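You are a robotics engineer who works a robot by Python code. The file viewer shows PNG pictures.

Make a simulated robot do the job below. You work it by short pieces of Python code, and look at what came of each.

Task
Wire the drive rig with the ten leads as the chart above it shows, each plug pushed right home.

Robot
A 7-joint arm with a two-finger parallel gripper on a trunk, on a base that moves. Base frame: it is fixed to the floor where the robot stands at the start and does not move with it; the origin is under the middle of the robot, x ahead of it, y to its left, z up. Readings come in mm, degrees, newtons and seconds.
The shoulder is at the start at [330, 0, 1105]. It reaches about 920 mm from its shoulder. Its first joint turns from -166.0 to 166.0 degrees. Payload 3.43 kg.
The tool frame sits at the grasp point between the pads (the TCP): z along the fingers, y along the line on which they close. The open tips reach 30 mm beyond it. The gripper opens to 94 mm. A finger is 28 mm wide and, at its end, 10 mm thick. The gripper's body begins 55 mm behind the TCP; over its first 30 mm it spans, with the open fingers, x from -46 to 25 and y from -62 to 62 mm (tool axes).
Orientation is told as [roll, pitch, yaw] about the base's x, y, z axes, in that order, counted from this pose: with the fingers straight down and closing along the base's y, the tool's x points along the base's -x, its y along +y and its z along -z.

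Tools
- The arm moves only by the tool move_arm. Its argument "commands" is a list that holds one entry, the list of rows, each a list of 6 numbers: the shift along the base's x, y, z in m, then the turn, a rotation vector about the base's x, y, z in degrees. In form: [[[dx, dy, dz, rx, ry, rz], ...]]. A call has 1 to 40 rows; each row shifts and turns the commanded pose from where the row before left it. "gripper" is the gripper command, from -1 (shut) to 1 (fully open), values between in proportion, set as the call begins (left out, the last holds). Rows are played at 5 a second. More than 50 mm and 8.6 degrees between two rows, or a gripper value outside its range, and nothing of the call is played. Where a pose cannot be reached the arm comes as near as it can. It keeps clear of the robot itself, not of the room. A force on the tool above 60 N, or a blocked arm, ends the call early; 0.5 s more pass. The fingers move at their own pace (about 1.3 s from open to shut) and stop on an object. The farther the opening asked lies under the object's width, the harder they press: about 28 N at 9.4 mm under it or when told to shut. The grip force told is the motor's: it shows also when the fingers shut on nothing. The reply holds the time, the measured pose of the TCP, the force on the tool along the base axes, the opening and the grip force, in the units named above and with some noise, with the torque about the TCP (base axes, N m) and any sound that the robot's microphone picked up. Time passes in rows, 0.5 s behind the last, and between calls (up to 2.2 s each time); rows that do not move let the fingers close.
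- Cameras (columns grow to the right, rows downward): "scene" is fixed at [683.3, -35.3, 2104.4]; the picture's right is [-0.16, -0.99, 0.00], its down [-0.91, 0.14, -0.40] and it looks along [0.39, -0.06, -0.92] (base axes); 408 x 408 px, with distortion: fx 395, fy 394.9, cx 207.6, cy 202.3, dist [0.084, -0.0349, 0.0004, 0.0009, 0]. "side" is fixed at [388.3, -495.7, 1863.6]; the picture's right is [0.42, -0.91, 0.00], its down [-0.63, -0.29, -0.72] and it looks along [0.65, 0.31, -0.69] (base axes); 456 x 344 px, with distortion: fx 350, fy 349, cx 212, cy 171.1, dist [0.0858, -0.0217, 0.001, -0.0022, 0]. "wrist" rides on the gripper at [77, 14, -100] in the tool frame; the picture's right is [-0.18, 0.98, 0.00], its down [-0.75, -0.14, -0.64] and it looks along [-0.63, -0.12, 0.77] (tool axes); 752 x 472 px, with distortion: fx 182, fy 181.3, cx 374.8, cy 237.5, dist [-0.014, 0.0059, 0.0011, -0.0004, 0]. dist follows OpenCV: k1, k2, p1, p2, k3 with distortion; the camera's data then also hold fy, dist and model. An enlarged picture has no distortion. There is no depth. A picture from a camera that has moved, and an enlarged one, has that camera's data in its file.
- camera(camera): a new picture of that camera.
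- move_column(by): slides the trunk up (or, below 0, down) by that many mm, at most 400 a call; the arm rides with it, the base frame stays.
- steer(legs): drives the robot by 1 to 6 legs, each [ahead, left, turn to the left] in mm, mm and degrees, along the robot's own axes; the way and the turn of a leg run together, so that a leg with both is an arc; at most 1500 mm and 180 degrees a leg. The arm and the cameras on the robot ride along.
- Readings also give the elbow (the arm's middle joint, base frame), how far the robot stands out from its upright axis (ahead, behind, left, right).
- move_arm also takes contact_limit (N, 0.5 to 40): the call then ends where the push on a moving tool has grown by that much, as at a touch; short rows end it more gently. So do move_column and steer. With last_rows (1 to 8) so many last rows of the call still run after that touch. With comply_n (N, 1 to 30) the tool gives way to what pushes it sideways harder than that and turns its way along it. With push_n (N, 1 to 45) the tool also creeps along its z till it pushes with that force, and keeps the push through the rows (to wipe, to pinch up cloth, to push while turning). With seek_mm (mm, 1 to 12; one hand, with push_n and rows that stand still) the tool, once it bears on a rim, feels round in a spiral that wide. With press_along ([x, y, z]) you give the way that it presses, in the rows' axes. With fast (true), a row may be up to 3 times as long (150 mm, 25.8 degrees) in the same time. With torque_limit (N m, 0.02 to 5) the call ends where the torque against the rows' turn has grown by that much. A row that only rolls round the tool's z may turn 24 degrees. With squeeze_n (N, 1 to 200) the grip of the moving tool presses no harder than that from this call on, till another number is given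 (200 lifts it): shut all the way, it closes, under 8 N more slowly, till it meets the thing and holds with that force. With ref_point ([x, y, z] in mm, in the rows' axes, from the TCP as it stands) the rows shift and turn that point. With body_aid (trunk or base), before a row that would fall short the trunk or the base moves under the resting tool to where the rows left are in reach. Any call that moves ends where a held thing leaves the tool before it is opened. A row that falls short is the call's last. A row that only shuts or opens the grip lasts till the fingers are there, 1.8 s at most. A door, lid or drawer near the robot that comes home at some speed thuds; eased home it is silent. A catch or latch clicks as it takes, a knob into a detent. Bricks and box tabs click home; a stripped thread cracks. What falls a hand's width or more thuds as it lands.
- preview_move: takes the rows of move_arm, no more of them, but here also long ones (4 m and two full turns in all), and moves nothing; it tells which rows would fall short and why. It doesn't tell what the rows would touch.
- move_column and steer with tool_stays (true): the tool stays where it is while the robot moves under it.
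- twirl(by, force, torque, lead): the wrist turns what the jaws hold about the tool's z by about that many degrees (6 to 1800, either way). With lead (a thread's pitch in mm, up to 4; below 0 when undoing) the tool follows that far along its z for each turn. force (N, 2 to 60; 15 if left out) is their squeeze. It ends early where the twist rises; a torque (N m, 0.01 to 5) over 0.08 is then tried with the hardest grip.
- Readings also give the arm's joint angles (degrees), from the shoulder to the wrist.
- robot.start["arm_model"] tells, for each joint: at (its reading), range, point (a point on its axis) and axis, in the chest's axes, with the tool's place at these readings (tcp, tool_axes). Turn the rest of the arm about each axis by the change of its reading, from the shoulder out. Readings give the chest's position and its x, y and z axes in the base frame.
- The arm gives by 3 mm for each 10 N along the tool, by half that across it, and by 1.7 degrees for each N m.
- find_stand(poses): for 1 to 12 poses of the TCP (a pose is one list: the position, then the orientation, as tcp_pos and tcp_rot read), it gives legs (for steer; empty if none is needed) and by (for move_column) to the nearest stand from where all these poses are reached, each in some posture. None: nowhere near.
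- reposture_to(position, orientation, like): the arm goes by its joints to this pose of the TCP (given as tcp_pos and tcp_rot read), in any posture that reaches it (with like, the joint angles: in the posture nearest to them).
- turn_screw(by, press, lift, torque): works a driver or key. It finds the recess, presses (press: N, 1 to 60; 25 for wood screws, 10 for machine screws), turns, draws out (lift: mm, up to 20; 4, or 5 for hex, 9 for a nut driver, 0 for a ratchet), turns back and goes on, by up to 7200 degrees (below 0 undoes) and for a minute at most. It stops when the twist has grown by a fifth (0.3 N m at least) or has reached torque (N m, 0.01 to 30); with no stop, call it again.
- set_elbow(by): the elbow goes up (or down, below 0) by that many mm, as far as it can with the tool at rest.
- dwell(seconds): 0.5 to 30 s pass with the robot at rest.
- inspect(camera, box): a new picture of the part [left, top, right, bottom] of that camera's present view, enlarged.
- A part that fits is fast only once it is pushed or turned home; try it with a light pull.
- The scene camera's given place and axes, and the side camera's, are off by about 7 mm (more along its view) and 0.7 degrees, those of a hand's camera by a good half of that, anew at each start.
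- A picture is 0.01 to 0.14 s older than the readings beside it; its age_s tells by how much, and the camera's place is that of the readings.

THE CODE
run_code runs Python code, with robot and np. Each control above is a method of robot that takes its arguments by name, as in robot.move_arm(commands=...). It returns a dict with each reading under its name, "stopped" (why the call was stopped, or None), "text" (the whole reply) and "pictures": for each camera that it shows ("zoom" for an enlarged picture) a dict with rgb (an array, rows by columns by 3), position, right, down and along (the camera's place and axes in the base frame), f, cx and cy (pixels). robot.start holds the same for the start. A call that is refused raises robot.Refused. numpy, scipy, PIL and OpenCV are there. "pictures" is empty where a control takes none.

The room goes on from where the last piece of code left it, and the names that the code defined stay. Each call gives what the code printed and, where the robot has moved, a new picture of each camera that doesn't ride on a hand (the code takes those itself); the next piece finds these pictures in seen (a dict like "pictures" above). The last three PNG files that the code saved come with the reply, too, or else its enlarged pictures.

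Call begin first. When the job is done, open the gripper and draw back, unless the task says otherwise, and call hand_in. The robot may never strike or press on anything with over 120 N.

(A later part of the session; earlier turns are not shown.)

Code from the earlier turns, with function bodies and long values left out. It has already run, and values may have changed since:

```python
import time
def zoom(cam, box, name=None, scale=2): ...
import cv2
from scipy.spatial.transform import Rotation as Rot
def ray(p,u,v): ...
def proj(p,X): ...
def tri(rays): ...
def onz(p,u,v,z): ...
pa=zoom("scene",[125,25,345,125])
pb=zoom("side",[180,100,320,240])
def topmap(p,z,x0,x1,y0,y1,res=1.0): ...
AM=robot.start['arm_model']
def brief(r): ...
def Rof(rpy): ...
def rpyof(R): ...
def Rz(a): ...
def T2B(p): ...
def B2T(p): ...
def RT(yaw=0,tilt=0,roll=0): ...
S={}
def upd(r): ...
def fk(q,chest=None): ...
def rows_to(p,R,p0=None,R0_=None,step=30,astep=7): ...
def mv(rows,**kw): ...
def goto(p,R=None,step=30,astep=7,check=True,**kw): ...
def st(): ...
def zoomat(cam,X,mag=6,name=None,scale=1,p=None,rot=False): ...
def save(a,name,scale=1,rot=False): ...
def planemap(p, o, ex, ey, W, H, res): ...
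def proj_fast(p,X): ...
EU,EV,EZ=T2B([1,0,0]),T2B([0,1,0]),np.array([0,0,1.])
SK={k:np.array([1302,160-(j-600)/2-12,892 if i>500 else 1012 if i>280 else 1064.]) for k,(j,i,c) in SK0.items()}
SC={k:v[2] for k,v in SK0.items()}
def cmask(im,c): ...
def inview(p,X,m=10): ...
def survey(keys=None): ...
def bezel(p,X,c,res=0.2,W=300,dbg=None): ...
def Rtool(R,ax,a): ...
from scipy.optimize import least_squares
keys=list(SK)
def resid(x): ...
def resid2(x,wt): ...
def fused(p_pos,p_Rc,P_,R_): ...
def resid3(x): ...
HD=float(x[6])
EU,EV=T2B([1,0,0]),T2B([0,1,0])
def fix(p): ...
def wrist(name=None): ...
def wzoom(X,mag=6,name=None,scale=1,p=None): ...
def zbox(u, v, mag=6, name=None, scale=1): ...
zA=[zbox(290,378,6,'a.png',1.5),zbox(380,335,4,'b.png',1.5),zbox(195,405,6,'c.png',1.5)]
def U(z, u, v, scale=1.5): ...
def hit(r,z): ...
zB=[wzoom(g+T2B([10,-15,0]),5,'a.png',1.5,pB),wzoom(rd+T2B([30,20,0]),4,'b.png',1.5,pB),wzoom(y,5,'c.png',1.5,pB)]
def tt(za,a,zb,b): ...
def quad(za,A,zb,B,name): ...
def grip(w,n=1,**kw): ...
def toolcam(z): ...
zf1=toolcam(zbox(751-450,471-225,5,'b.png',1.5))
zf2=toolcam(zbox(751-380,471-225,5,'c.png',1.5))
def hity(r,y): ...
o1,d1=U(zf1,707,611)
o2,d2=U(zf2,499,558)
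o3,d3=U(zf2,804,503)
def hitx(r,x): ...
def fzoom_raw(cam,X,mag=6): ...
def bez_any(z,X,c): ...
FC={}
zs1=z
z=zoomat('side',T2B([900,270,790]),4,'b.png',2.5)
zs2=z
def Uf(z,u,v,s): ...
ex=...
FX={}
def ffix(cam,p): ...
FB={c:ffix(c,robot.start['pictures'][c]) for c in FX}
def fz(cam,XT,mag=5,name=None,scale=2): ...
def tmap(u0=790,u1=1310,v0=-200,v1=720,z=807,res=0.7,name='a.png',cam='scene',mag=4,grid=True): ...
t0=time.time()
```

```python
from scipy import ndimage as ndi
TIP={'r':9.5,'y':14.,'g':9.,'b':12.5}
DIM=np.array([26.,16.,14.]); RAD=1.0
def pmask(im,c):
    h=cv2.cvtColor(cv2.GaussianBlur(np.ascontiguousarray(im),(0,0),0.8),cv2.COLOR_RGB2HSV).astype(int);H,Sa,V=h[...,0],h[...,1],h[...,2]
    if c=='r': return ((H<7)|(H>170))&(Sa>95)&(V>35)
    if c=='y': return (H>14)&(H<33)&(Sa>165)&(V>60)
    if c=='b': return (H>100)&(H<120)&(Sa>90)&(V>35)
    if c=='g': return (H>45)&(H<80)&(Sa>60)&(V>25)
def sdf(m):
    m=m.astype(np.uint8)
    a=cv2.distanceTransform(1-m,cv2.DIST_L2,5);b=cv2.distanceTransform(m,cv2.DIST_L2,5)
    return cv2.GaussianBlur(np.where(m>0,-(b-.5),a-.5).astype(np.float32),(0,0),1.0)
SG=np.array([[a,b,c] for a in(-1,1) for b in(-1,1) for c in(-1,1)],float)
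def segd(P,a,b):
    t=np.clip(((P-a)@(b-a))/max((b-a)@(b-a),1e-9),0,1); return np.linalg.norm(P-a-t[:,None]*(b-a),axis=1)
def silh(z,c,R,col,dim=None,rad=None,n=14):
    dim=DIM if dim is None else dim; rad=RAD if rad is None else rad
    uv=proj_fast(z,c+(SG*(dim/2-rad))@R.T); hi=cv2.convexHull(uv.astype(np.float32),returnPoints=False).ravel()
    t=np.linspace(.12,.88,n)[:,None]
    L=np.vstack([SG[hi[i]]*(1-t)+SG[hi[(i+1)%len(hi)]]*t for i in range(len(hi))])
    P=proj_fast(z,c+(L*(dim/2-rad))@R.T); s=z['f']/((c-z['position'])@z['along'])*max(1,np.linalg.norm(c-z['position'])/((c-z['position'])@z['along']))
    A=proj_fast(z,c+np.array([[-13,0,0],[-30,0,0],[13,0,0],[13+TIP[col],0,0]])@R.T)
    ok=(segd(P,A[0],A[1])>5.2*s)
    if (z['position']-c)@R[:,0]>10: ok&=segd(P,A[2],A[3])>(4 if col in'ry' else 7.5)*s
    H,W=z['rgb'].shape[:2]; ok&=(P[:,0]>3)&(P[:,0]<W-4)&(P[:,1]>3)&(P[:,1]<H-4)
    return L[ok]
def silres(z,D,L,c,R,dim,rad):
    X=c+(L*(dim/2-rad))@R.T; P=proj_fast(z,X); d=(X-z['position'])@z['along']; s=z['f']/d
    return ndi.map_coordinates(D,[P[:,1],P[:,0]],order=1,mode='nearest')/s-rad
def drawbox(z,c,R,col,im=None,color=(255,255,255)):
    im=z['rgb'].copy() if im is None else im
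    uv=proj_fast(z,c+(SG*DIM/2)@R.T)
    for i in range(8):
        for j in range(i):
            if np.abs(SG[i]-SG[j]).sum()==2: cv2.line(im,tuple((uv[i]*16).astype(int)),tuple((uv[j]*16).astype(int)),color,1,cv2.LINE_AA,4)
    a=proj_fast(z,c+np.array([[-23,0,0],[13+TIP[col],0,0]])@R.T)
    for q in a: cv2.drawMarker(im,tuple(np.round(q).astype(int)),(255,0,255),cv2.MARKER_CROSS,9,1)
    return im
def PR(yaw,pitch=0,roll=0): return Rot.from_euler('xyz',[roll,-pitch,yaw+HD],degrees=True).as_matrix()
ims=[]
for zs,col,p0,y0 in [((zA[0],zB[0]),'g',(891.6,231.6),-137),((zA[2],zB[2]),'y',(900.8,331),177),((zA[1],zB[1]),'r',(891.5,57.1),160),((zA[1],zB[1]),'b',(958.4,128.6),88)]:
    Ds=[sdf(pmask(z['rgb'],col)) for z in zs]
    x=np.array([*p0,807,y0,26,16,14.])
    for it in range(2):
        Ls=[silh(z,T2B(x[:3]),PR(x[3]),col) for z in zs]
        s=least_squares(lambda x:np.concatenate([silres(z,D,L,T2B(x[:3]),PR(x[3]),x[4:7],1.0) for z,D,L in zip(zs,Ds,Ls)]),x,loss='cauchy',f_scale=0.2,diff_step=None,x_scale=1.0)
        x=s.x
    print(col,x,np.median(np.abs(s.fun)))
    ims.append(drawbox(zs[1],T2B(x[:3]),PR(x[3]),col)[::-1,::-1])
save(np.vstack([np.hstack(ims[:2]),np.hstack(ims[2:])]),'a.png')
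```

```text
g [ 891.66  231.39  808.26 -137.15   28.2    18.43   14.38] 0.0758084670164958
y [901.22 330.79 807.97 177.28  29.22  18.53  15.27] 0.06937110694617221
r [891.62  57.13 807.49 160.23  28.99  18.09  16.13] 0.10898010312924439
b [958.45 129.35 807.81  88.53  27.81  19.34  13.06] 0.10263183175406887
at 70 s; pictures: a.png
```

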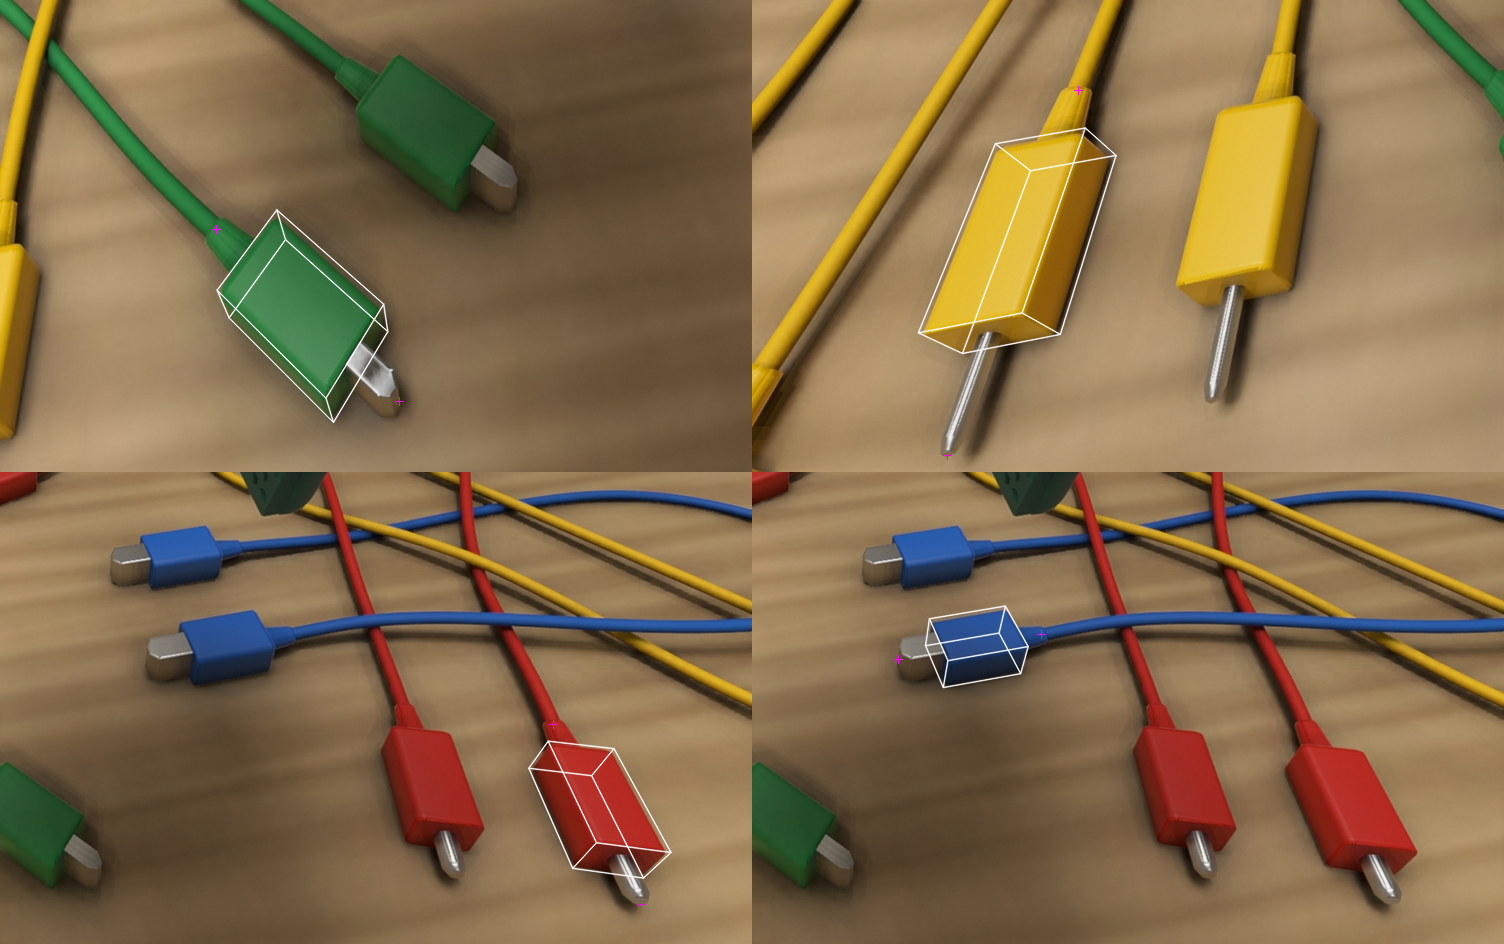

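```python
def silres(z,D,L,c,R,dim,rad):
    X=c+(L*(dim/2-rad))@R.T; P=proj_fast(z,X); d=(X-z['position'])@z['along']; s=z['f']/d
    return ndi.map_coordinates(D,[P[:,1],P[:,0]],order=1,mode='nearest')/s+rad
for zs,col,p0,y0 in [((zA[0],zB[0]),'g',(891.6,231.6),-137),((zA[2],zB[2]),'y',(900.8,331),177),((zA[1],zB[1]),'r',(891.5,57.1),160),((zA[1],zB[1]),'b',(958.4,128.6),88)]:
    Ds=[sdf(pmask(z['rgb'],col)) for z in zs]
    x=np.array([*p0,807,y0,26,16,14.])
    for it in range(2):
        Ls=[silh(z,T2B(x[:3]),PR(x[3]),col) for z in zs]
        s=least_squares(lambda x:np.concatenate([silres(z,D,L,T2B(x[:3]),PR(x[3]),x[4:7],1.0) for z,D,L in zip(zs,Ds,Ls)]),x,loss='cauchy',f_scale=0.2)
        x=s.x
    print(col,x,np.median(np.abs(s.fun)))
LIM=np.array(AM['range'])
def chest():
    r=S['r']; return np.array(r['chest position']),np.array(r['chest axes']).T
AX=np.array(AM['axis']);AX/=np.linalg.norm(AX,axis=1)[:,None];PT=np.array(AM['point'])
def rotm(a,t):
    K=np.array([[0,-a[2],a[1]],[a[2],0,-a[0]],[-a[1],a[0],0]]);return np.eye(3)+np.sin(t)*K+(1-np.cos(t))*K@K
def fkw(q,ch=None):
    t,R=ch or chest();t=t.copy();pts=[];axs=[]
    for i in range(7):
        pts.append(R@PT[i]+t);axs.append(R@AX[i]);Ri=rotm(AX[i],np.radians(q[i]-AM['at'][i]))
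        t=R@(PT[i]-Ri@PT[i])+t;R=R@Ri
    return R@np.array(AM['tcp'])+t,R@np.array(AM['tool_axes']).T,np.array(pts),np.array(axs)
p_,R_,_,_=fkw(S['q']);print(p_-S['p'],Rot.from_matrix(R_@S['R'].T).as_rotvec(degrees=True))
def ik(p,R,q0,ch=None,iters=60,center=0.0):
    q=np.array(q0,float)
    for it in range(iters):
        P,Rr,pts,axs=fkw(q,ch)
        e=np.r_[(p-P)/300,Rot.from_matrix(R@Rr.T).as_rotvec()]
        J=np.vstack([np.cross(axs,P-pts).T/300,axs.T])
        Jp=J.T@np.linalg.inv(J@J.T+1e-4*np.eye(6))
        m=(q-LIM.mean(1))/((LIM[:,1]-LIM[:,0])/2)
        dq=Jp@e+(np.eye(7)-Jp@J)@(-center*m**5)
        dq*=min(1,0.3/max(np.abs(dq).max(),1e-9))
        q=np.clip(q+np.degrees(dq),LIM[:,0],LIM[:,1])
        if np.linalg.norm(e)<1e-3 and (center==0 or np.abs(dq).max()<2e-3): break
    return q,np.linalg.norm(e[:3])*300+np.degrees(np.linalg.norm(e[3:]))
TH=40
def grasp_T(th=TH,lift=1.5,gap=2.5):
    # plug frame -> tool pose.  low corner (14,30) 'lift' over the table, front corner (-14,30) 'gap' behind the plug's front face
    Rg=Rof([0,-th,0]); lo=Rg@np.array([14,0,30.]); fr=Rg@np.array([-14,0,30.])
    return np.array([13-gap-fr[0],0,-7+lift-lo[2]]),Rg
print(grasp_T())
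PL={'R1a':(1212,177,76),'R1b':(1174,166,104),'R2a':(1096,195,104),'R2b':(1057,184,104),'R3a':(905,94,160),'R3b':(891,57,160),'B1a':(1082,473,-57),'B2a':(958,128,88),'B3a':(1044,-53,-156),'Y1a':(869,376,160),'Y2a':(900,292,177),'Y3a':(880,-32,-148),'Ga':(891,232,-137)}
qn=np.array([57,75,-95,105,38,-60,55.])
tg,Rg=grasp_T()
for k,(u,v,yw) in PL.items():
    out=[]
    for sgn in (1,-1):
        y_=yw%360 if sgn>0 else yw%360-360
        q=qn.copy()
        for f in np.linspace(0,1,12):
            Rp=PR(y_*f);q,e=ik(T2B([u,v,807])+Rp@tg,Rp@Rg,q,center=0.3,iters=15)
        out.append((round(y_),q.round().astype(int).tolist(),round(e,1)))
    print(k,out)
```

```text
g [ 891.82  231.59  808.2  -137.19   25.29   14.76   15.26] 0.05876358352551381
y [901.   331.5  807.11 177.59  26.32  15.6   13.66] 0.07264061666138977
r [891.41  57.02 807.31 160.41  26.03  15.3   13.19] 0.08778931721961503
b [958.31 128.99 807.94  88.97  24.88  15.72  11.36] 0.04208788928315521
[ 0.35  0.77 -0.12] [ 0.   -0.27 -0.01]
(array([-19.51,   0.  ,  26.48]), array([[-0.77,  0.  ,  0.64],
       [ 0.  ,  1.  ,  0.  ],
       [-0.64,  0.  , -0.77]]))
R1a [(76, [31, 62, -63, 49, 89, -74, -71], np.float64(0.0)), (-284, [-2, 90, -37, 2, 84, -68, 172], np.float64(345.0))]
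R1b [(104, [18, 70, -57, 19, 92, -92, -108], np.float64(20.8)), (-256, [20, 68, -54, 25, 89, -93, 172], np.float64(96.5))]
R2a [(104, [44, 62, -79, 71, 99, -84, -82], np.float64(0.0)), (-256, [-37, 98, -62, 2, 98, -104, 166], np.float64(648.5))]
R2b [(104, [53, 61, -84, 82, 99, -82, -78], np.float64(0.0)), (-256, [-13, 84, 120, 56, -81, -96, 172], np.float64(37.9))]
R3a [(160, [57, 77, -107, 94, 109, -96, -122], np.float64(0.0)), (-200, [155, -65, -84, 70, -88, -112, 150], np.float64(0.0))]
R3b [(160, [61, 78, -108, 95, 109, -96, -126], np.float64(0.0)), (-200, [159, -64, -85, 70, -89, -111, 146], np.float64(0.0))]
B1a [(303, [-83, 55, -101, 2, 88, -81, -172], np.float64(464.0)), (-57, [-60, 51, 43, 42, -73, -86, 93], np.float64(0.0))]
B2a [(88, [81, 58, -96, 110, 92, -75, -62], np.float64(0.0)), (-272, [163, -66, -70, 87, -66, -110, 172], np.float64(134.3))]
B3a [(204, [15, 70, -98, 8, 75, -104, -172], np.float64(37.1)), (-156, [7, 65, 39, 13, -61, -106, 140], np.float64(95.9))]
Y1a [(160, [33, 67, -100, 104, 105, -85, -90], np.float64(0.0)), (-200, [120, -66, -75, 80, -77, -113, 172], np.float64(56.2))]
Y2a [(177, [33, 74, -104, 97, 110, -93, -113], np.float64(0.0)), (-183, [128, -66, -81, 72, -85, -113, 158], np.float64(12.1))]
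Y3a [(212, [57, 87, -123, 104, 90, -97, -163], np.float64(0.0)), (-148, [149, -53, -93, 80, -92, -92, 99], np.float64(0.0))]
Ga [(223, [26, 84, -117, 105, 101, -97, -143], np.float64(0.0)), (-137, [115, -57, -87, 81, -93, -102, 117], np.float64(0.0))]
at 70 s; pictures: none, as the robot has not moved
```

```python
DIM=np.array([25.8,15.4,13.5]); ZT=800.4; ZP=807.2
def Rx(a): return Rot.from_euler('x',a,degrees=True).as_matrix()
def Rs(s): return Rz(s[3]+HD)@Rx(s[5])@Rof([0,-s[4],0])
def cur_s():
    # measured pose as (u,v,z,yaw,tilt,roll), nearest to the last nominal one
    s0=S['s'][3:]
    f=lambda a:Rot.from_matrix(Rs(np.r_[0,0,0,a])@S['R'].T).as_rotvec()
    return np.r_[B2T(S['p']),least_squares(f,s0).x]
S['s']=np.array([1000,-260,1050,0,30,0.])
HANDPTS=[(np.array([x,y,z]),r) for x,y,z,r in [(-38,-10,-63,9),(-38,10,-63,9),(-38,0,-90,9),(85,18,-100,20),(0,0,-130,40),(0,0,-165,40)]+[(x,y,z,8) for x in(-18,18) for y in(-45,45) for z in(-62,-85,-110)]]
def clear(q,ch=None):
    P,R,pts,axs=fkw(q,ch)
    w=pts[5]; el=pts[3]; fa=pts[4]+axs[4]*((w-pts[4])@axs[4]); d6=(w-fa)/np.linalg.norm(w-fa)
    L=[(w+d6*8,45,'wrist'),(fa,48,'wrist2'),(el,65,'elbow')]+[(fa+(pts[4]-fa)*t,48,'fore') for t in(.33,.66,1)]+[(P+R@x,r,'hand') for x,r in HANDPTS]
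    best=(1e9,'')
    for X,r,n in L:
        u,v,z=B2T(X)
        for lo,hi,nm in [((803,-170,0),(1370,700,ZT),'table'),((1293,-105,850),(1400,430,1110),'rig'),((1345,-2000,0),(2000,2000,3000),'wall'),((1273,-62,1040),(1300,-38,1066),'button'),((1260,-1500,900),(1400,-230,1060),'rail')]:
            d=np.linalg.norm(np.maximum(np.maximum(np.array(lo)-(u,v,z),np.array((u,v,z))-hi),0))-r
            if d<best[0]: best=(round(float(d),1),n+'/'+nm)
    return best
def poses_of(ws,step=30,astep=7,s0=None):
    s=cur_s() if s0 is None else np.array(s0,float); out=[s]
    for w in ws:
        w=np.array(w,float); d=w-s
        n=max(1,int(np.ceil(max(np.linalg.norm(d[:3])/step,np.linalg.norm(d[3:])/astep))))
        out+=[s+d*(i+1)/n for i in range(n)]; s=w
    return out
def rows_of(ps):
    return [list(map(float,np.r_[T2B(b[:3]-a[:3])/1000,Rot.from_matrix(Rs(b)@Rs(a).T).as_rotvec(degrees=True)])) for a,b in zip(ps[:-1],ps[1:])]
def dry(ws,verbose=True):
    ps=poses_of(ws,40,8);q=S['q'].copy();worst=(1e9,'');emax=0
    for s in ps[1:]:
        q,e=ik(T2B(s[:3]),Rs(s),q,iters=12,center=0.05);emax=max(emax,e);c=clear(q)
        if c[0]<worst[0]: worst=c
    rows=rows_of(poses_of(ws,120,25))
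    t=robot.preview_move(commands=[rows[:40]])['text']
    if verbose: print('dry: q',q.round().astype(int).tolist(),'err',round(emax,1),'clear',worst,'|',t[:600])
    return 'every row is in reach' in t,worst,t
def path(ws,step=30,astep=7,check=True,minclear=6,**kw):
    if check:
        ok,c,t=dry(ws,False)
        if not ok: raise RuntimeError('preview: '+t)
        if c[0]<minclear: raise RuntimeError('clearance '+str(c))
    ps=poses_of(ws,step,astep); rows=rows_of(ps); r=None
    for i in range(0,len(rows),40):
        r=upd(robot.move_arm(commands=[rows[i:i+40]],**kw)); S['s']=ps[min(i+40,len(rows))]
        if r['stopped']: print('STOP:',r['stopped']); break
    return r
def sts(tag=''):
    r=S['r']; print(tag,'s',cur_s().round(1),'F',B2T(r['force']).round(1),'w',r['grip_width'],r['grip_force'],'q',S['q'].round().astype(int).tolist(),'clr',clear(S['q']),'t',r['time'])
def gs(pl,th,up=0,lift=1.5,gap=2.5,back=0):
    # tool state for grasping the plug pl=(u,v,yaw) lying on the table
    if th==0: t=np.array([0,0,-6.8+lift+30])
    else: t,_=grasp_T(th,lift,gap)
    P=np.array([pl[0],pl[1],pl[3] if len(pl)>3 else ZP])+Rz(pl[2])@(t-np.array([back,0,0]))+np.array([0,0,up])
    return np.r_[P,pl[2],th,0]
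def locate(pl,col,name='a.png',mag=5,roll=0,free6=False):
    z0=pl[3] if len(pl)>3 else ZP
    z=wzoom(T2B([pl[0],pl[1],z0]),mag); D=sdf(pmask(z['rgb'],col))
    def pose(x): return T2B([x[0],x[1],z0]),PR(x[2],0,roll)
    best=None
    for du,dv in [(0,0),(3,0),(-3,0),(0,3),(0,-3)]:
        x=np.array([pl[0]+du,pl[1]+dv,pl[2]],float)
        for fs in (2,0.6,0.2):
            L=silh(z,*pose(x),col)
            s=least_squares(lambda x:silres(z,D,L,*pose(x),DIM,RAD),x,loss='cauchy',f_scale=fs,diff_step=None);x=s.x
        sc=np.mean(np.minimum(np.abs(s.fun),1))
        if best is None or sc<best[0]: best=(sc,x)
        if sc<0.2: break
    S['z']=z
    if name: save(drawbox(z,*pose(best[1]),col),name,1,True)
    return best[1],round(best[0],2)
for pl,th in [((1174,166,104),30),((1212,177,105),0),((1212,177,-75),0),((1096,195,104),40)]:
    print(pl,th); dry([gs(pl,th,120),gs(pl,th,0)])
```

```text
(1174, 166, 104) 30
dry: q [24, 72, -79, 34, 101, -84, -98] err 0.1 clear (43.0, 'wrist/rig') | every row is in reach
(1212, 177, 105) 0
dry: q [19, 75, -95, 47, 83, -76, -76] err 0.0 clear (24.9, 'hand/rig') | every row is in reach
(1212, 177, -75) 0
dry: q [19, 75, -93, 47, 81, -77, 104] err 0.0 clear (24.9, 'hand/rig') | every row is in reach
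(1096, 195, 104) 40
dry: q [44, 66, -85, 70, 105, -80, -83] err 0.0 clear (35.3, 'hand/table') | every row is in reach
at 70 s; pictures: scene, side
```

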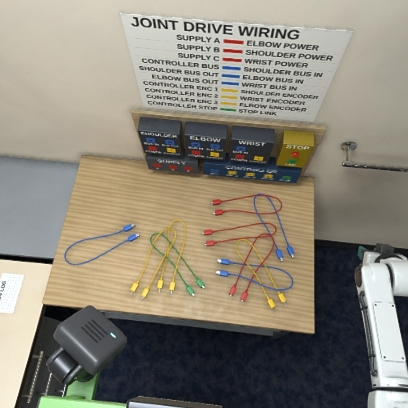

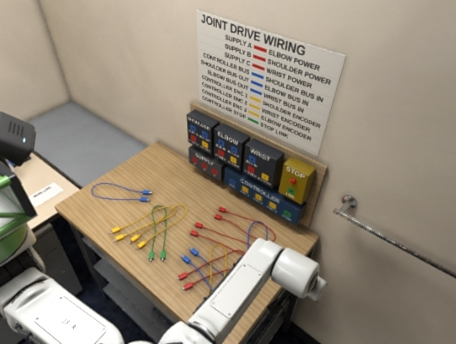

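```python
pl=(1174,166,104); th=30
grip(30)
path([gs(pl,th,120),gs(pl,th,35)]); upd(robot.dwell(seconds=0.5)); sts()
pl,sc=locate(pl,'r'); print(pl,sc)
wrist('b.png')
```

```text
s [1180.   150.5  872.1  104.    29.9    0.2] F [-0.6  0.8 -0.4] w 30.6 0.1 q [28, 76, -86, 42, 108, -83, -93] clr (41.0, 'wrist/rig') t 75.4
[1173.34  165.27  106.21] 0.24
at 75 s; pictures: scene, side, a.png, b.png
```

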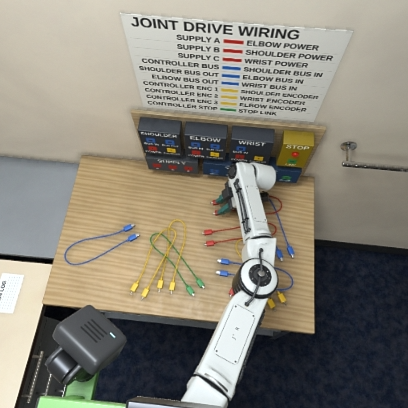

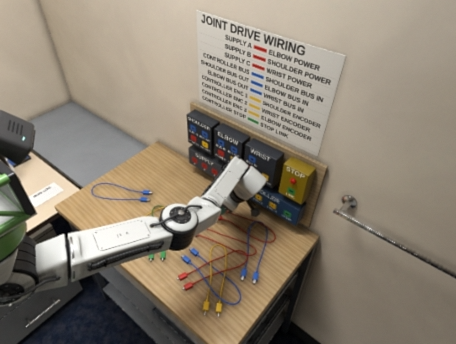

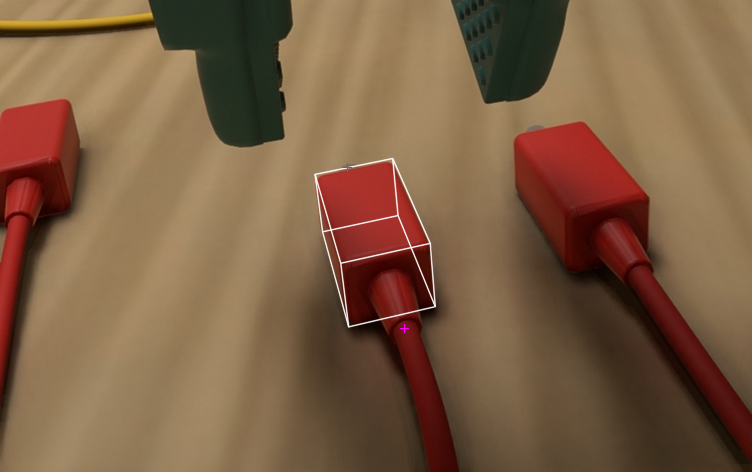

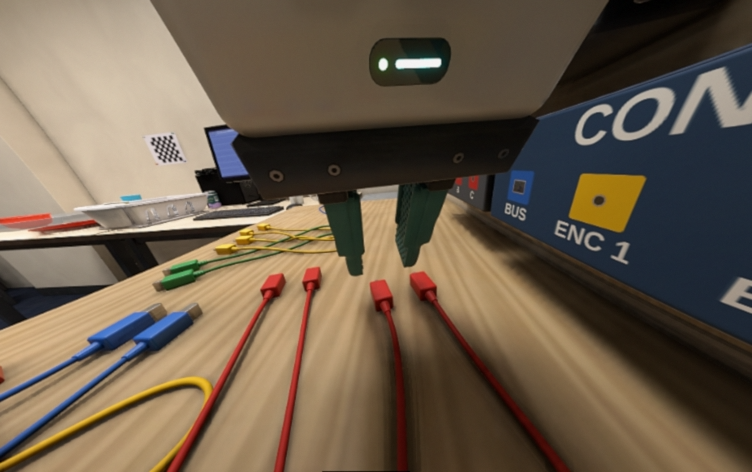

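```python
path([gs(pl,th,6)],step=12); upd(robot.dwell(seconds=0.5)); sts()
pl,sc=locate(pl,'r',None); print(pl,sc, 'want',gs(pl,th,0).round(1))
path([gs(pl,th,0)],step=3,contact_limit=5,check=False); upd(robot.dwell(seconds=0.5)); sts()
pl,sc=locate(pl,'r',mag=6); print(pl,sc,'want',gs(pl,th,0).round(1))
z=S['z']; print('plug in tool',z['Rt'].T@(T2B([pl[0],pl[1],ZP])-z['pt']), 'low corner z',(z['pt']+z['Rt']@np.array([14,0,30]))[2])
```

```text
s [1176.3  146.9  840.1  106.    30.1   -0.3] F [ 0.2 -0.3  0.1] w 30.6 0.1 q [22, 74, -84, 30, 107, -84, -103] clr (43.4, 'wrist2/rig') t 76.8
[1173.67  164.75  106.2 ] 0.3 want [1178.3  148.8  834.7  106.2   30.     0. ]
 s [1175.6  149.9  833.5  106.5   29.9    0.3] F [0.3 0.1 0.3] w 30.6 0.0 q [20, 70, -68, 28, 90, -88, -103] clr (41.5, 'wrist2/rig') t 79.1
[1173.14  163.09  105.75] 0.3 want [1177.6  147.1  834.7  105.8   30.     0. ]
plug in tool [ 1.05 -1.38 30.18] low corner z 800.9148284509884
at 79 s; pictures: scene, side, a.png
```

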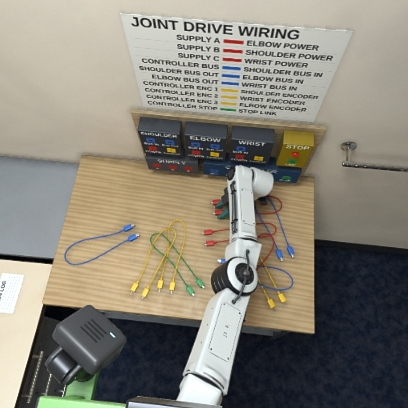

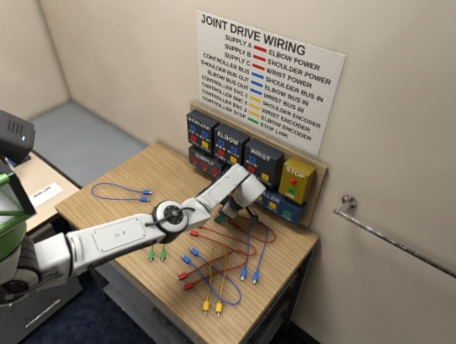

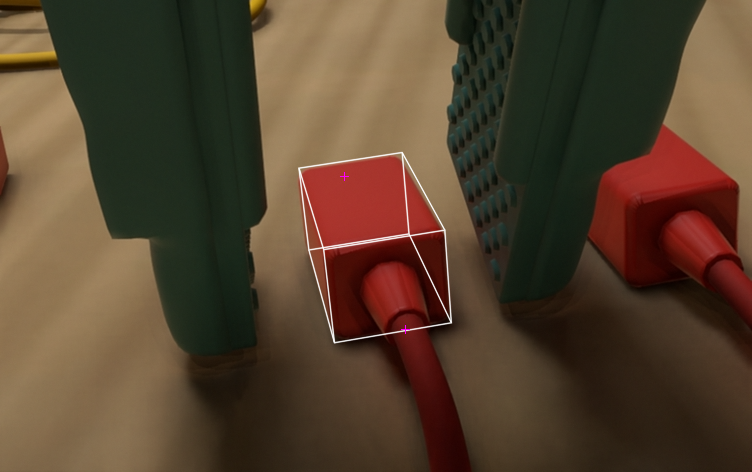

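```python
def rays(z,P):
    d=((P[:,0]-z['cx'])/z['f'])[:,None]*z['right']+((P[:,1]-z['cy'])/z['f'])[:,None]*z['down']+z['along']
    return d/np.linalg.norm(d,axis=1)[:,None]
def chroma(im):
    a=cv2.GaussianBlur(im.astype(np.float32),(0,0),0.7); return a
def edges(z,c,R,col,win=5,sel=None,n=12):
    uv=proj_fast(z,c+(SG*(DIM/2-RAD))@R.T); hi=cv2.convexHull(uv.astype(np.float32),returnPoints=False).ravel(); cen=uv.mean(0)
    if '_f' not in z: z['_f']=chroma(z['rgb']); z['_m']={}
    if col not in z['_m']: z['_m'][col]=pmask(z['rgb'],col).astype(np.float32)
    F=z['_f'];M=z['_m'][col];H,W=M.shape;out=[]
    dep=(c-z['position'])@z['along']; s=z['f']/dep*np.linalg.norm(c-z['position'])/dep
    A=proj_fast(z,c+np.array([[-13,0,0],[-32,0,0],[13,0,0],[13+TIP[col],0,0]])@R.T)
    for i in range(len(hi)):
        a,b=SG[hi[i]],SG[hi[(i+1)%len(hi)]]
        if np.abs(a-b).sum()!=2 or (sel and not sel(a,b)): continue
        pa_,pb_=uv[hi[i]],uv[hi[(i+1)%len(hi)]];e=pb_-pa_
        if np.linalg.norm(e)<8: continue
        nn=np.array([e[1],-e[0]])/np.linalg.norm(e)
        if nn@(pa_-cen)<0: nn=-nn
        P=pa_+np.linspace(.1,.9,n)[:,None]*e+nn*RAD*s
        ok=segd(P,A[0],A[1])>4.8*s
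        if (z['position']-c)@R[:,0]>10 or col in 'gb': ok&=segd(P,A[2],A[3])>(4 if col in'ry' else 7.5)*s*((z['position']-c)@R[:,0]>10)
        t=np.arange(-win-4,win+4.01,0.25)
        for q in P[ok]:
            Q=q+t[:,None]*nn
            if Q[:,0].min()<0 or Q[:,1].min()<0 or Q[:,0].max()>W-1 or Q[:,1].max()>H-1: continue
            m=ndi.map_coordinates(M,[Q[:,1],Q[:,0]],order=1)>0.5
            tr=np.where(m[:-1]&~m[1:])[0]; tr=tr[(tr>=14)&(tr<len(t)-16)]
            if len(tr)==0: continue
            k=tr[np.argmin(np.abs(t[tr]))]
            pr=np.array([ndi.map_coordinates(F[...,j],[Q[:,1],Q[:,0]],order=1) for j in range(3)]).T
            cn=pr/(pr.sum(1,keepdims=True)+15)
            ci,co=cn[k-12],cn[k+13]; d=co-ci
            if np.linalg.norm(d)<0.03: continue
            # coverage from the colour channel that differs most
            di=pr[k+13]-pr[k-12]; w=np.clip((pr[k-12:k+14]-pr[k-12])@di/(di@di),0,1)
            te=t[k-12]+0.25*((1-w).sum()-0.5)
            out.append((a,b,q+nn*te))
    return out
def eres(z,E,c,R,dim=None,rad=None):
    dim=DIM if dim is None else dim; rad=RAD if rad is None else rad
    a=np.array([e[0] for e in E]);b=np.array([e[1] for e in E]);P=np.array([e[2] for e in E])
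    A=c+(a*(dim/2-rad))@R.T;B=c+(b*(dim/2-rad))@R.T;d=rays(z,P)
    n=np.cross(B-A,d);n/=np.linalg.norm(n,axis=1)[:,None]
    n*=np.sign(np.sum(n*((A+B)/2-c),1))[:,None]
    return np.sum(n*(z['position']-A),1)-rad
CAL=[(zA[0],'g',(891.8,231.6,-137.2)),(zB[0],'g',(891.8,231.6,-137.2)),(zA[2],'y',(901,331.5,177.6)),(zB[2],'y',(901,331.5,177.6)),(zA[1],'r',(891.4,57,160.4)),(zB[1],'r',(891.4,57,160.4)),(zA[1],'b',(958.3,129,89)),(zB[1],'b',(958.3,129,89)),(S['z'],'r',tuple(pl))]
def calib():
    x=np.r_[DIM,RAD,np.concatenate([[*p,ZP] for _,_,p in CAL])]
    for it in range(2):
        Es=[edges(z,T2B([y[0],y[1],y[3]]),PR(y[2]),col) for (z,col,_),y in zip(CAL,x[4:].reshape(-1,4))]
        def f(x):
            Y=x[4:].reshape(-1,4)
            return np.r_[np.concatenate([eres(z,E,T2B([y[0],y[1],y[3]]),PR(y[2]),x[:3],x[3]) for (z,_,_),E,y in zip(CAL,Es,Y)]),(Y[:,3]-ZP)*0.08]
        s=least_squares(f,x,loss='soft_l1',f_scale=0.05);x=s.x
    print(x[:4],np.median(np.abs(s.fun)),[len(E) for E in Es]);print(x[4:].reshape(-1,4)); return x
xc=calib()
```

```text
[25.88 15.19 13.12  0.7 ] 0.03893472295419009 [39, 42, 55, 42, 59, 47, 38, 39, 52]
[[ 891.46  231.86 -137.57  807.03]
 [ 893.18  232.   -135.52  804.81]
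 [ 901.13  331.14  177.33  807.63]
 [ 900.98  331.29  177.45  807.59]
 [ 891.57   57.16  159.81  807.51]
 [ 891.28   57.81  159.89  808.2 ]
 [ 957.91  128.04   88.98  815.29]
 [ 960.26  127.43   88.66  804.64]
 [1173.1   162.68  106.96  807.43]]
at 79 s; pictures: none, as the robot has not moved
```

```python
DIM=np.array([25.9,15.2,13.15]); RAD=0.7; ZP=807.5; ZT=800.9
def grasp_T(th=TH,lift=1.2,gap=3.0):
    Rg=Rof([0,-th,0]); lo=Rg@np.array([14,0,30.]); fr=Rg@np.array([-14,0,30.])
    return np.array([13-gap-fr[0],0,-6.6+lift-lo[2]]),Rg
def gs(pl,th,up=0,lift=1.2,gap=3.0,back=0):
    if th==0: t=np.array([0,0,-6.6+lift+30])
    else: t,_=grasp_T(th,lift,gap)
    P=np.array([pl[0],pl[1],pl[3] if len(pl)>3 else ZP])+Rz(pl[2])@(t-np.array([back,0,0]))+np.array([0,0,up])
    return np.r_[P,pl[2],th,0]
def show(z,c,R,col,E,name,scale=1):
    im=drawbox(z,c,R,col)
    for e in E: cv2.circle(im,tuple(np.round(e[2]).astype(int)),1,(0,255,255),-1)
    save(im,name,scale,True)
def locate(pl,col,name='a.png',mag=6,roll=0,coarse=True,z=None,sz=0.7):
    z0=pl[3] if len(pl)>3 else ZP+(1.0 if roll else 0)
    z=z or wzoom(T2B([pl[0],pl[1],z0]),mag); D=sdf(pmask(z['rgb'],col))
    def pose(x): return T2B([x[0],x[1],z0 if len(x)<4 else x[3]]),PR(x[2],0,roll)
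    best=None
    for du,dv in [(0,0),(4,0),(-4,0),(0,4),(0,-4)]:
        x=np.array([pl[0]+du,pl[1]+dv,pl[2]],float)
        for fs in (2,0.6,0.2):
            L=silh(z,*pose(x),col)
            s=least_squares(lambda x:silres(z,D,L,*pose(x),DIM,RAD),x,loss='cauchy',f_scale=fs);x=s.x
        sc=np.mean(np.minimum(np.abs(s.fun),1))
        if best is None or sc<best[0]: best=(sc,x)
        if sc<0.25: break
    x=np.r_[best[1],z0]; zp=ZP+(1.0 if roll else 0)
    for it in range(2):
        E=edges(z,*pose(x),col,win=6)
        s=least_squares(lambda x:np.r_[eres(z,E,*pose(x)),np.full(4,(x[3]-zp)*0.06/sz)],x,loss='soft_l1',f_scale=0.06);x=s.x
    S['z']=z; S['pose']=pose(x)
    if name: show(z,*pose(x),col,E,name)
    return x,(round(best[0],2),len(E),round(float(np.median(np.abs(s.fun))),3))
def intool(z,c,R): return z['Rt'].T@(c-z['pt']),z['Rt'].T@R
def gapof(ct,Rt_):
    # plug front face ahead of the finger's front corner, and the low corner above the plug's bottom
    f=Rt_.T@(np.array([-14,0,30.])-ct); l=Rt_.T@(np.array([14,0,30.])-ct)
    return round(12.95-f[0],2),round(l[2]+6.6,2),round(ct[1],2)
def nudge(dT,dang=(0,0,0),**kw):
    s=cur_s(); ps=[s,s+np.r_[dT,dang]]
    n=max(1,int(np.ceil(max(np.linalg.norm(dT)/kw.pop('step',4),np.linalg.norm(dang)/3))))
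    ps=[s+(ps[1]-s)*i/n for i in range(n+1)]
    r=upd(robot.move_arm(commands=[rows_of(ps)+[[0]*6]*kw.pop('rest',2)],**kw))
    if r['stopped']: print('STOP:',r['stopped'])
    return r
def toolT(z): return B2T(z['pt'])
pl,sc=locate(pl,'r'); print(pl,sc,gapof(*intool(S['z'],*S['pose'])))
for i in range(3):
    d=gs(pl,th)[:3]-toolT(S['z']); da=pl[2]-cur_s()[3]; print('corr',d,da)
    if np.linalg.norm(d)<1.0: break
    nudge(d,(da,0,0),contact_limit=5)
    pl,sc=locate(pl,'r'); print(pl,sc,gapof(*intool(S['z'],*S['pose']))); sts()
```

```text
[1173.12  162.62  106.97  807.48] (np.float64(0.28), 54, 0.058) (np.float64(-0.47), np.float64(0.03), np.float64(-1.23))
corr [ 2.22 -2.94  1.16] 0.4450386244901523
[1173.24  164.18  107.27  807.51] (np.float64(0.25), 56, 0.07) (np.float64(1.06), np.float64(1.31), np.float64(-1.31))
 s [1176.4  148.9  834.6  106.5   29.9    0.3] F [ 0.   1.1 -0.2] w 30.6 0.0 q [19, 70, -68, 27, 91, -88, -103] clr (40.8, 'wrist2/rig') t 79.7
corr [ 1.93 -1.41 -0.12] 0.746844322897644
[1173.3   163.34  106.84  807.55] (np.float64(0.25), 58, 0.072) (np.float64(0.88), np.float64(1.8), np.float64(-1.55))
 s [1176.3  148.2  835.4  107.2   29.9   -0.2] F [ 0.4 -0.2  0. ] w 30.6 0.0 q [18, 70, -66, 24, 90, -89, -106] clr (38.7, 'wrist2/rig') t 80.8
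corr [ 2.1  -1.55 -0.61] -0.3348295822759155
[1173.24  163.45  106.95  807.49] (np.float64(0.25), 58, 0.068) (np.float64(1.06), np.float64(1.86), np.float64(-1.57))
 s [1176.3  148.2  835.4  107.2   29.9   -0.2] F [-0.4  0.2 -0.2] w 30.6 0.0 q [18, 70, -66, 24, 90, -89, -106] clr (38.7, 'wrist2/rig') t 81.2
at 81 s; pictures: scene, side, a.png
```

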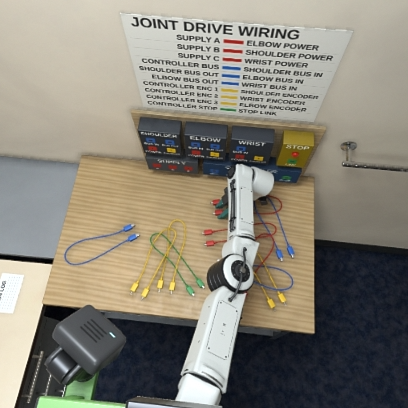

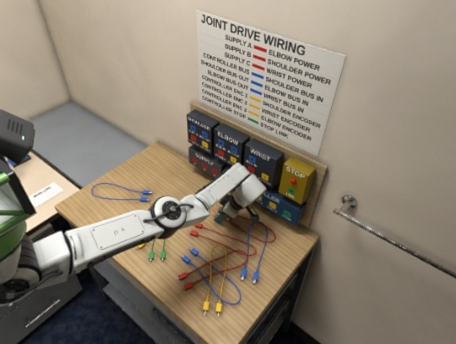

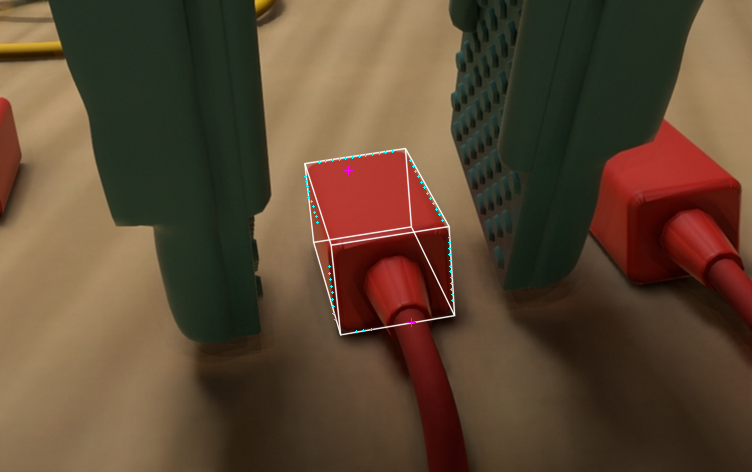

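```python
print(S['r']['text'])
r=nudge([2,-1.5,0]); print(r['text']); sts()
pl,sc=locate(pl,'r'); print(pl,sc,gapof(*intool(S['z'],*S['pose'])))
```

```text
time: 81.2
tcp_pos: [1174.1, -164.8, 835.4]
tcp_rot: [-0.2, -29.9, 92.1]
force: [-0.3, 0.3, -0.2]
torque: [-0.04, 0.0, -0.03]
grip_width: 30.6
grip_force: 0.0
joint angles: [17.7, 70.4, -66.0, 23.6, 89.7, -88.6, -105.8]
elbow: [881.1, -117.5, 1114.9]
out of reach, approached as far as the arm can: row 1 (row 1: the arm is stretched; short by 5.0 mm and 0.0 degrees)
joints allow a turn about the tool's z of: [280.0, -70.0]
trunk travel left (down, up): [-418.0, 192.0]
robot x, y, heading: [245.7, 132.3, -15.1]
stands out: [1045.0, 450.0, 323.0, 338.0]
chest position: [565.8, 45.2, 1225.2]
chest axes: [[0.9655, -0.2605, -0.0003], [0.2605, 0.9655, 0.0], [0.0002, -0.0001, 1.0]]
time: 82.1
tcp_pos: [1174.2, -165.9, 838.8]
tcp_rot: [-0.2, -29.9, 92.2]
force: [-0.2, -0.5, -0.4]
mean force: [0.2, -0.14, 0.07]
torque: [-0.02, 0.0, -0.03]
grip_width: 30.6
grip_force: 0.1
joint angles: [18.6, 70.4, -66.3, 25.3, 89.9, -88.9, -104.9]
elbow: [880.2, -120.9, 1110.7]
joints allow a turn about the tool's z of: [0.0, 0.0]
trunk travel left (down, up): [-418.0, 192.0]
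robot x, y, heading: [245.7, 132.3, -15.1]
stands out: [1045.0, 450.0, 323.0, 338.0]
chest position: [566.4, 45.9, 1223.4]
chest axes: [[0.9655, -0.2605, -0.0003], [0.2605, 0.9655, 0.0], [0.0003, -0.0001, 1.0]]
 s [1176.7  147.2  838.8  107.3   29.9   -0.2] F [-0.1 -0.5 -0.4] w 30.6 0.1 q [19, 70, -66, 25, 90, -89, -105] clr (38.7, 'wrist2/rig') t 82.1
[1173.26  163.46  106.79  807.89] (np.float64(0.24), 60, 0.115) (np.float64(2.47), np.float64(3.66), np.float64(-1.62))
at 82 s; pictures: scene, side, a.png
```

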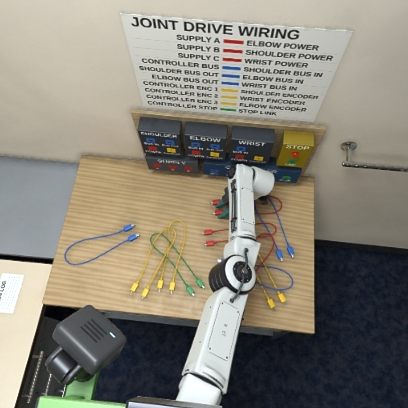

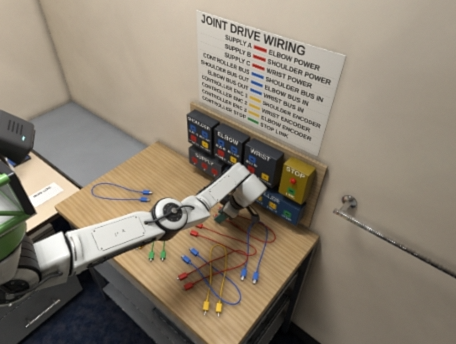

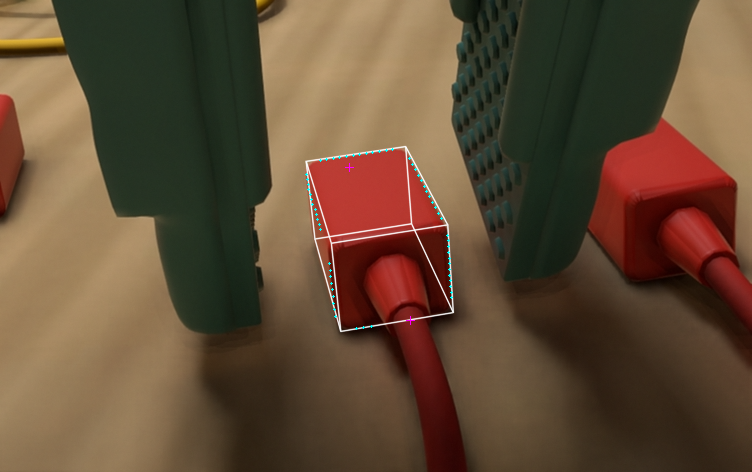

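```python
KNOWN=('time:','tcp_pos','tcp_rot','force:','mean force','torque:','grip_width','grip_force','joint angles','elbow:','joints allow','trunk travel','robot x','stands out','chest ')
def upd(r):
    S['r']=r; S['p']=np.array(r['tcp_pos'],float); S['R']=Rof(r['tcp_rot']); S['q']=np.array(r['joint angles'])
    for l in r['text'].split('\n'):
        if l.strip() and not l.startswith(KNOWN): print('  >>',l[:400])
    return r
s=cur_s(); path([s+[0,0,50,0,0,0],s+[-130,0,110,0,0,0]],check=False); sts()
upd(robot.steer(legs=[[90,0,0]])); sts(); print(S['r']['robot x, y, heading'],B2T(S['r']['chest position']))
path([gs(pl,th,60),gs(pl,th,8)],step=20); upd(robot.dwell(seconds=0.5)); sts()
def approach(pl,col,th,roll=0,tol=0.9,n=4,**gk):
    for i in range(n):
        pl,sc=locate(pl,col,roll=roll); g=gapof(*intool(S['z'],*S['pose']))
        d=gs(pl,th,**gk)[:3]-toolT(S['z']); da=(pl[2]-cur_s()[3]+180)%360-180
        print('plug',pl,[float(a) for a in sc],'gap/lift/y',[float(a) for a in g],'corr',d,round(da,1))
        if (np.linalg.norm(d)<tol*1.4 and abs(da)<1.5) or i==n-1: break
        nudge(d,(da,0,0),contact_limit=5)
    return pl
pl=approach(pl,'r',th); sts()
```

```text
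s [1049.2  147.4  944.5  107.2   29.8   -0.2] F [ 0.1  0.2 -1.3] w 30.6 0.0 q [54, 60, -70, 98, 90, -100, -66] clr (163.9, 'wrist/rig') t 83.9
 s [1141.4  149.4  944.9  107.3   30.    -0.1] F [-0.  -0.2 -0.7] w 30.6 0.0 q [54, 60, -70, 97, 90, -101, -66] clr (71.4, 'wrist/rig') t 85.5
[332.8, 108.6, -15.2] [ 626.19  191.97 1222.6 ]
 s [1177.9  148.3  844.1  106.9   30.1   -0.1] F [ 0.4  0.1 -0.8] w 30.6 0.0 q [47, 57, -73, 80, 84, -93, -79] clr (37.2, 'wrist/rig') t 88.5
plug [1173.94  164.54  106.78  808.14] [0.21, 62.0, 0.104] gap/lift/y [2.34, 10.14, -0.8] corr [ 0.94 -0.31 -8.93] -0.1
plug [1173.33  163.57  106.42  807.74] [0.2, 63.0, 0.129] gap/lift/y [2.86, 2.04, 1.08] corr [-1.14 -0.39 -0.84] -0.5
plug [1172.44  163.12  106.99  807.9 ] [0.26, 56.0, 0.07] gap/lift/y [3.96, 0.65, -0.12] corr [0.08 1.12 0.55] 0.8
 s [1177.1  145.2  835.   106.2   30.1   -0. ] F [0.6 0.3 0. ] w 30.6 0.1 q [47, 56, -73, 78, 83, -92, -79] clr (37.7, 'wrist/rig') t 90.5
at 91 s; pictures: scene, side, a.png
```

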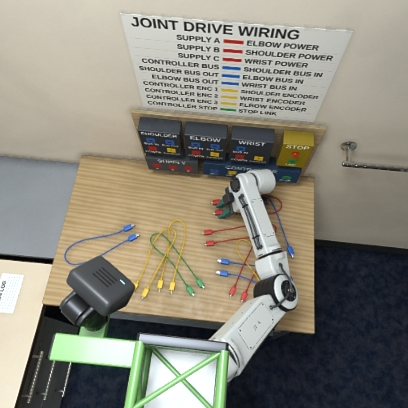

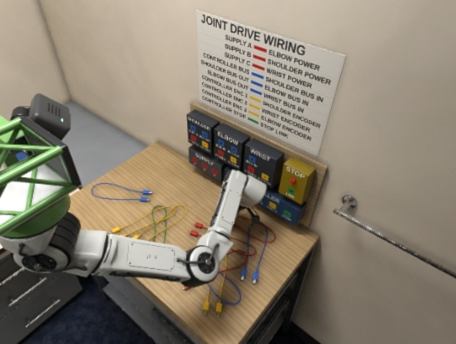

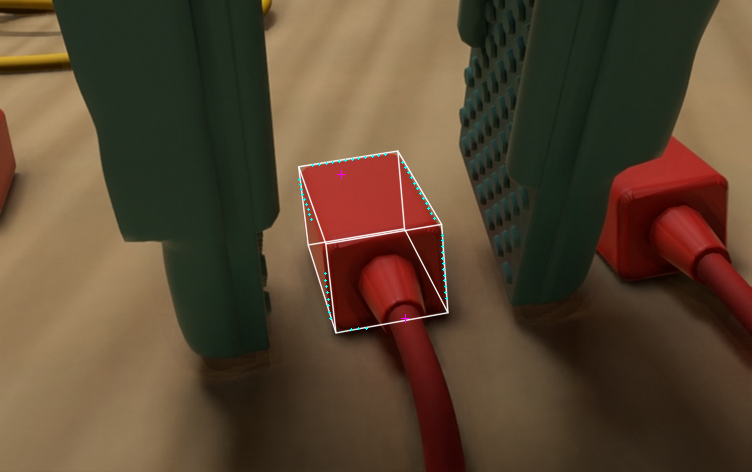

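```python
S['ht']=intool(S['z'],*S['pose'])
grip(0); upd(robot.dwell(seconds=0.5)); sts()
def handzoom():
    p=wrist(); return toolcam(wzoom(p['pt']+p['Rt']@np.array([2,0,27.]),6,p=p))
z1=handzoom(); save(drawbox(z1,*S['ht'],'r'),'a.png',1,True)
s=cur_s(); path([s+[0,0,40,0,0,0]],step=10,check=False); upd(robot.dwell(seconds=0.5)); sts()
z2=handzoom(); save(drawbox(z2,*S['ht'],'r'),'b.png',1,True)
```

```text
s [1177.2  145.2  835.5  106.2   30.1    0.1] F [-0.6 -0.9  0.9] w 14.9 28.5 q [47, 56, -73, 78, 83, -92, -79] clr (37.6, 'wrist/rig') t 92.0
 s [1178.   145.5  875.7  106.2   30.1    0.1] F [-0.4  0.8 -0.3] w 14.9 27.7 q [48, 58, -71, 83, 85, -95, -75] clr (37.6, 'wrist/rig') t 93.8
at 94 s; pictures: scene, side, a.png, b.png
```

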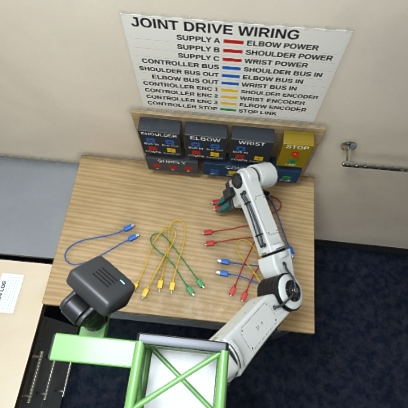

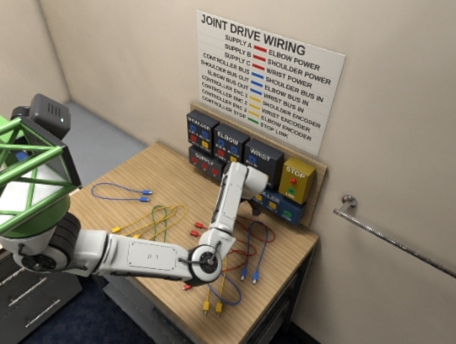

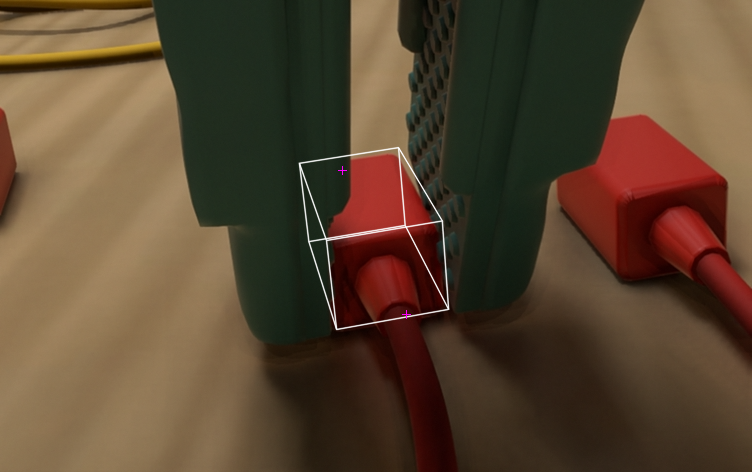

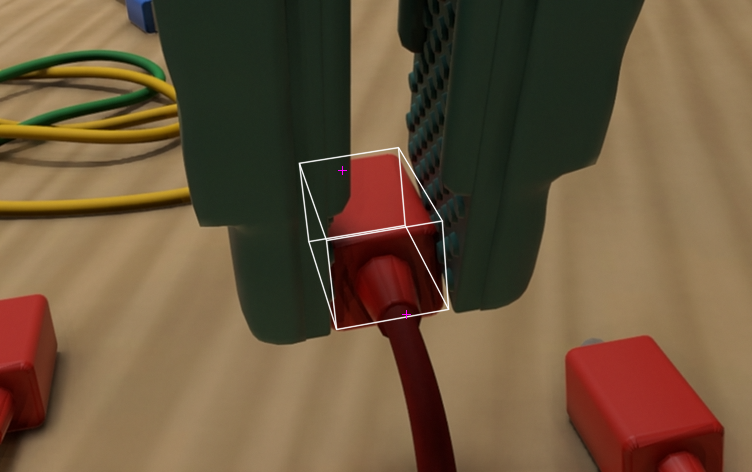

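```python
def inhand(col,name=None,z=None,sx=0.8,sp=1.0):
    z=z or handzoom(); c0,R0_=S['ht']; roll=S.get('roll',0)
    ax=R0_[:,0]; p0=np.degrees(np.arctan2(ax[2],-ax[0]))
    def pose(x): return np.array(x[:3]),Rot.from_euler('y',x[3],degrees=True).as_matrix()@np.diag([-1.,1,-1])@Rx(roll)
    x0=np.array([c0[0],0,c0[2],p0]); x=x0.copy(); Ri=np.round(Rx(roll))
    def sel(a,b):
        a,b=Ri@a,Ri@b
        return (a[0]==b[0]==1 and a[2]==b[2]==1) or (a[0]==b[0]==-1 and a[2]==b[2]==-1) or (a[1]==b[1]==-1 and a[2]==b[2]==1)
    for win,fs in((16,0.4),(6,0.1),(5,0.08)):
        E=edges(z,*pose(x),col,win=win,sel=sel,n=30)
        w=np.array([0.25 if (Ri@e[0])[1]==(Ri@e[1])[1] else 1 for e in E])
        def f(x):
            r=eres(z,E,*pose(x)); r=np.sign(r)*np.sqrt(np.log1p((r/fs)**2))*w
            return np.r_[r*0.6,(x-x0)/[sx,0.3,sx,sp]]
        x=least_squares(f,x).x
    ct,Rt_=pose(x); r=eres(z,E,ct,Rt_)
    if name: show(z,ct,Rt_,col,E,name)
    print('inhand',x,'d',x-x0,'n',len(E),'good',int((np.abs(r)<0.15).sum()),'gap',gapof(ct,Rt_@Rx(-roll))[0])
    return ct,Rt_
S['roll']=0
S['ht']=inhand('r','a.png')
def htilt():
    ax=S['ht'][1][:,0]; return float(np.degrees(np.arctan2(ax[2],-ax[0])))
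def hs(P,yaw=0,roll=0,pitch=0):
    # tool state that puts the held plug's centre at P (table frame)
    s=np.r_[0,0,0,yaw,htilt()+pitch,roll]
    s[:3]=np.array(P,float)-B2T(Rs(s)@S['ht'][0]); return s
def front(k,col,d,roll=0,dz=0):
    return hs(SK[k]+[-(12.95+TIP[col]+d),0,dz],0,roll)
print(htilt())
path([hs([1170,230,880],85),hs([1190,320,890],40),hs([1215,380,890],5),front('A','r',30)],step=20,astep=5); upd(robot.dwell(seconds=0.5)); sts()
S['ht']=inhand('r','a.png')
p=wrist('b.png')
```

```text
inhand [-1.73  0.21 32.84 29.49] d [ 0.43  0.21  0.34 -0.62] n 52 good 26 gap 3.67
29.49172978184026
 s [1221.3  398.8  916.1    0.1   29.4   -0.3] F [-1.  -0.7  0.1] w 14.9 27.7 q [14, 48, -68, 94, 21, -95, 59] clr (58.7, 'hand/rig') t 99.3
inhand [-1.51  0.08 32.99 29.27] d [ 0.22  0.08  0.15 -0.22] n 25 good 7 gap 3.51
at 99 s; pictures: scene, side, a.png, b.png
```

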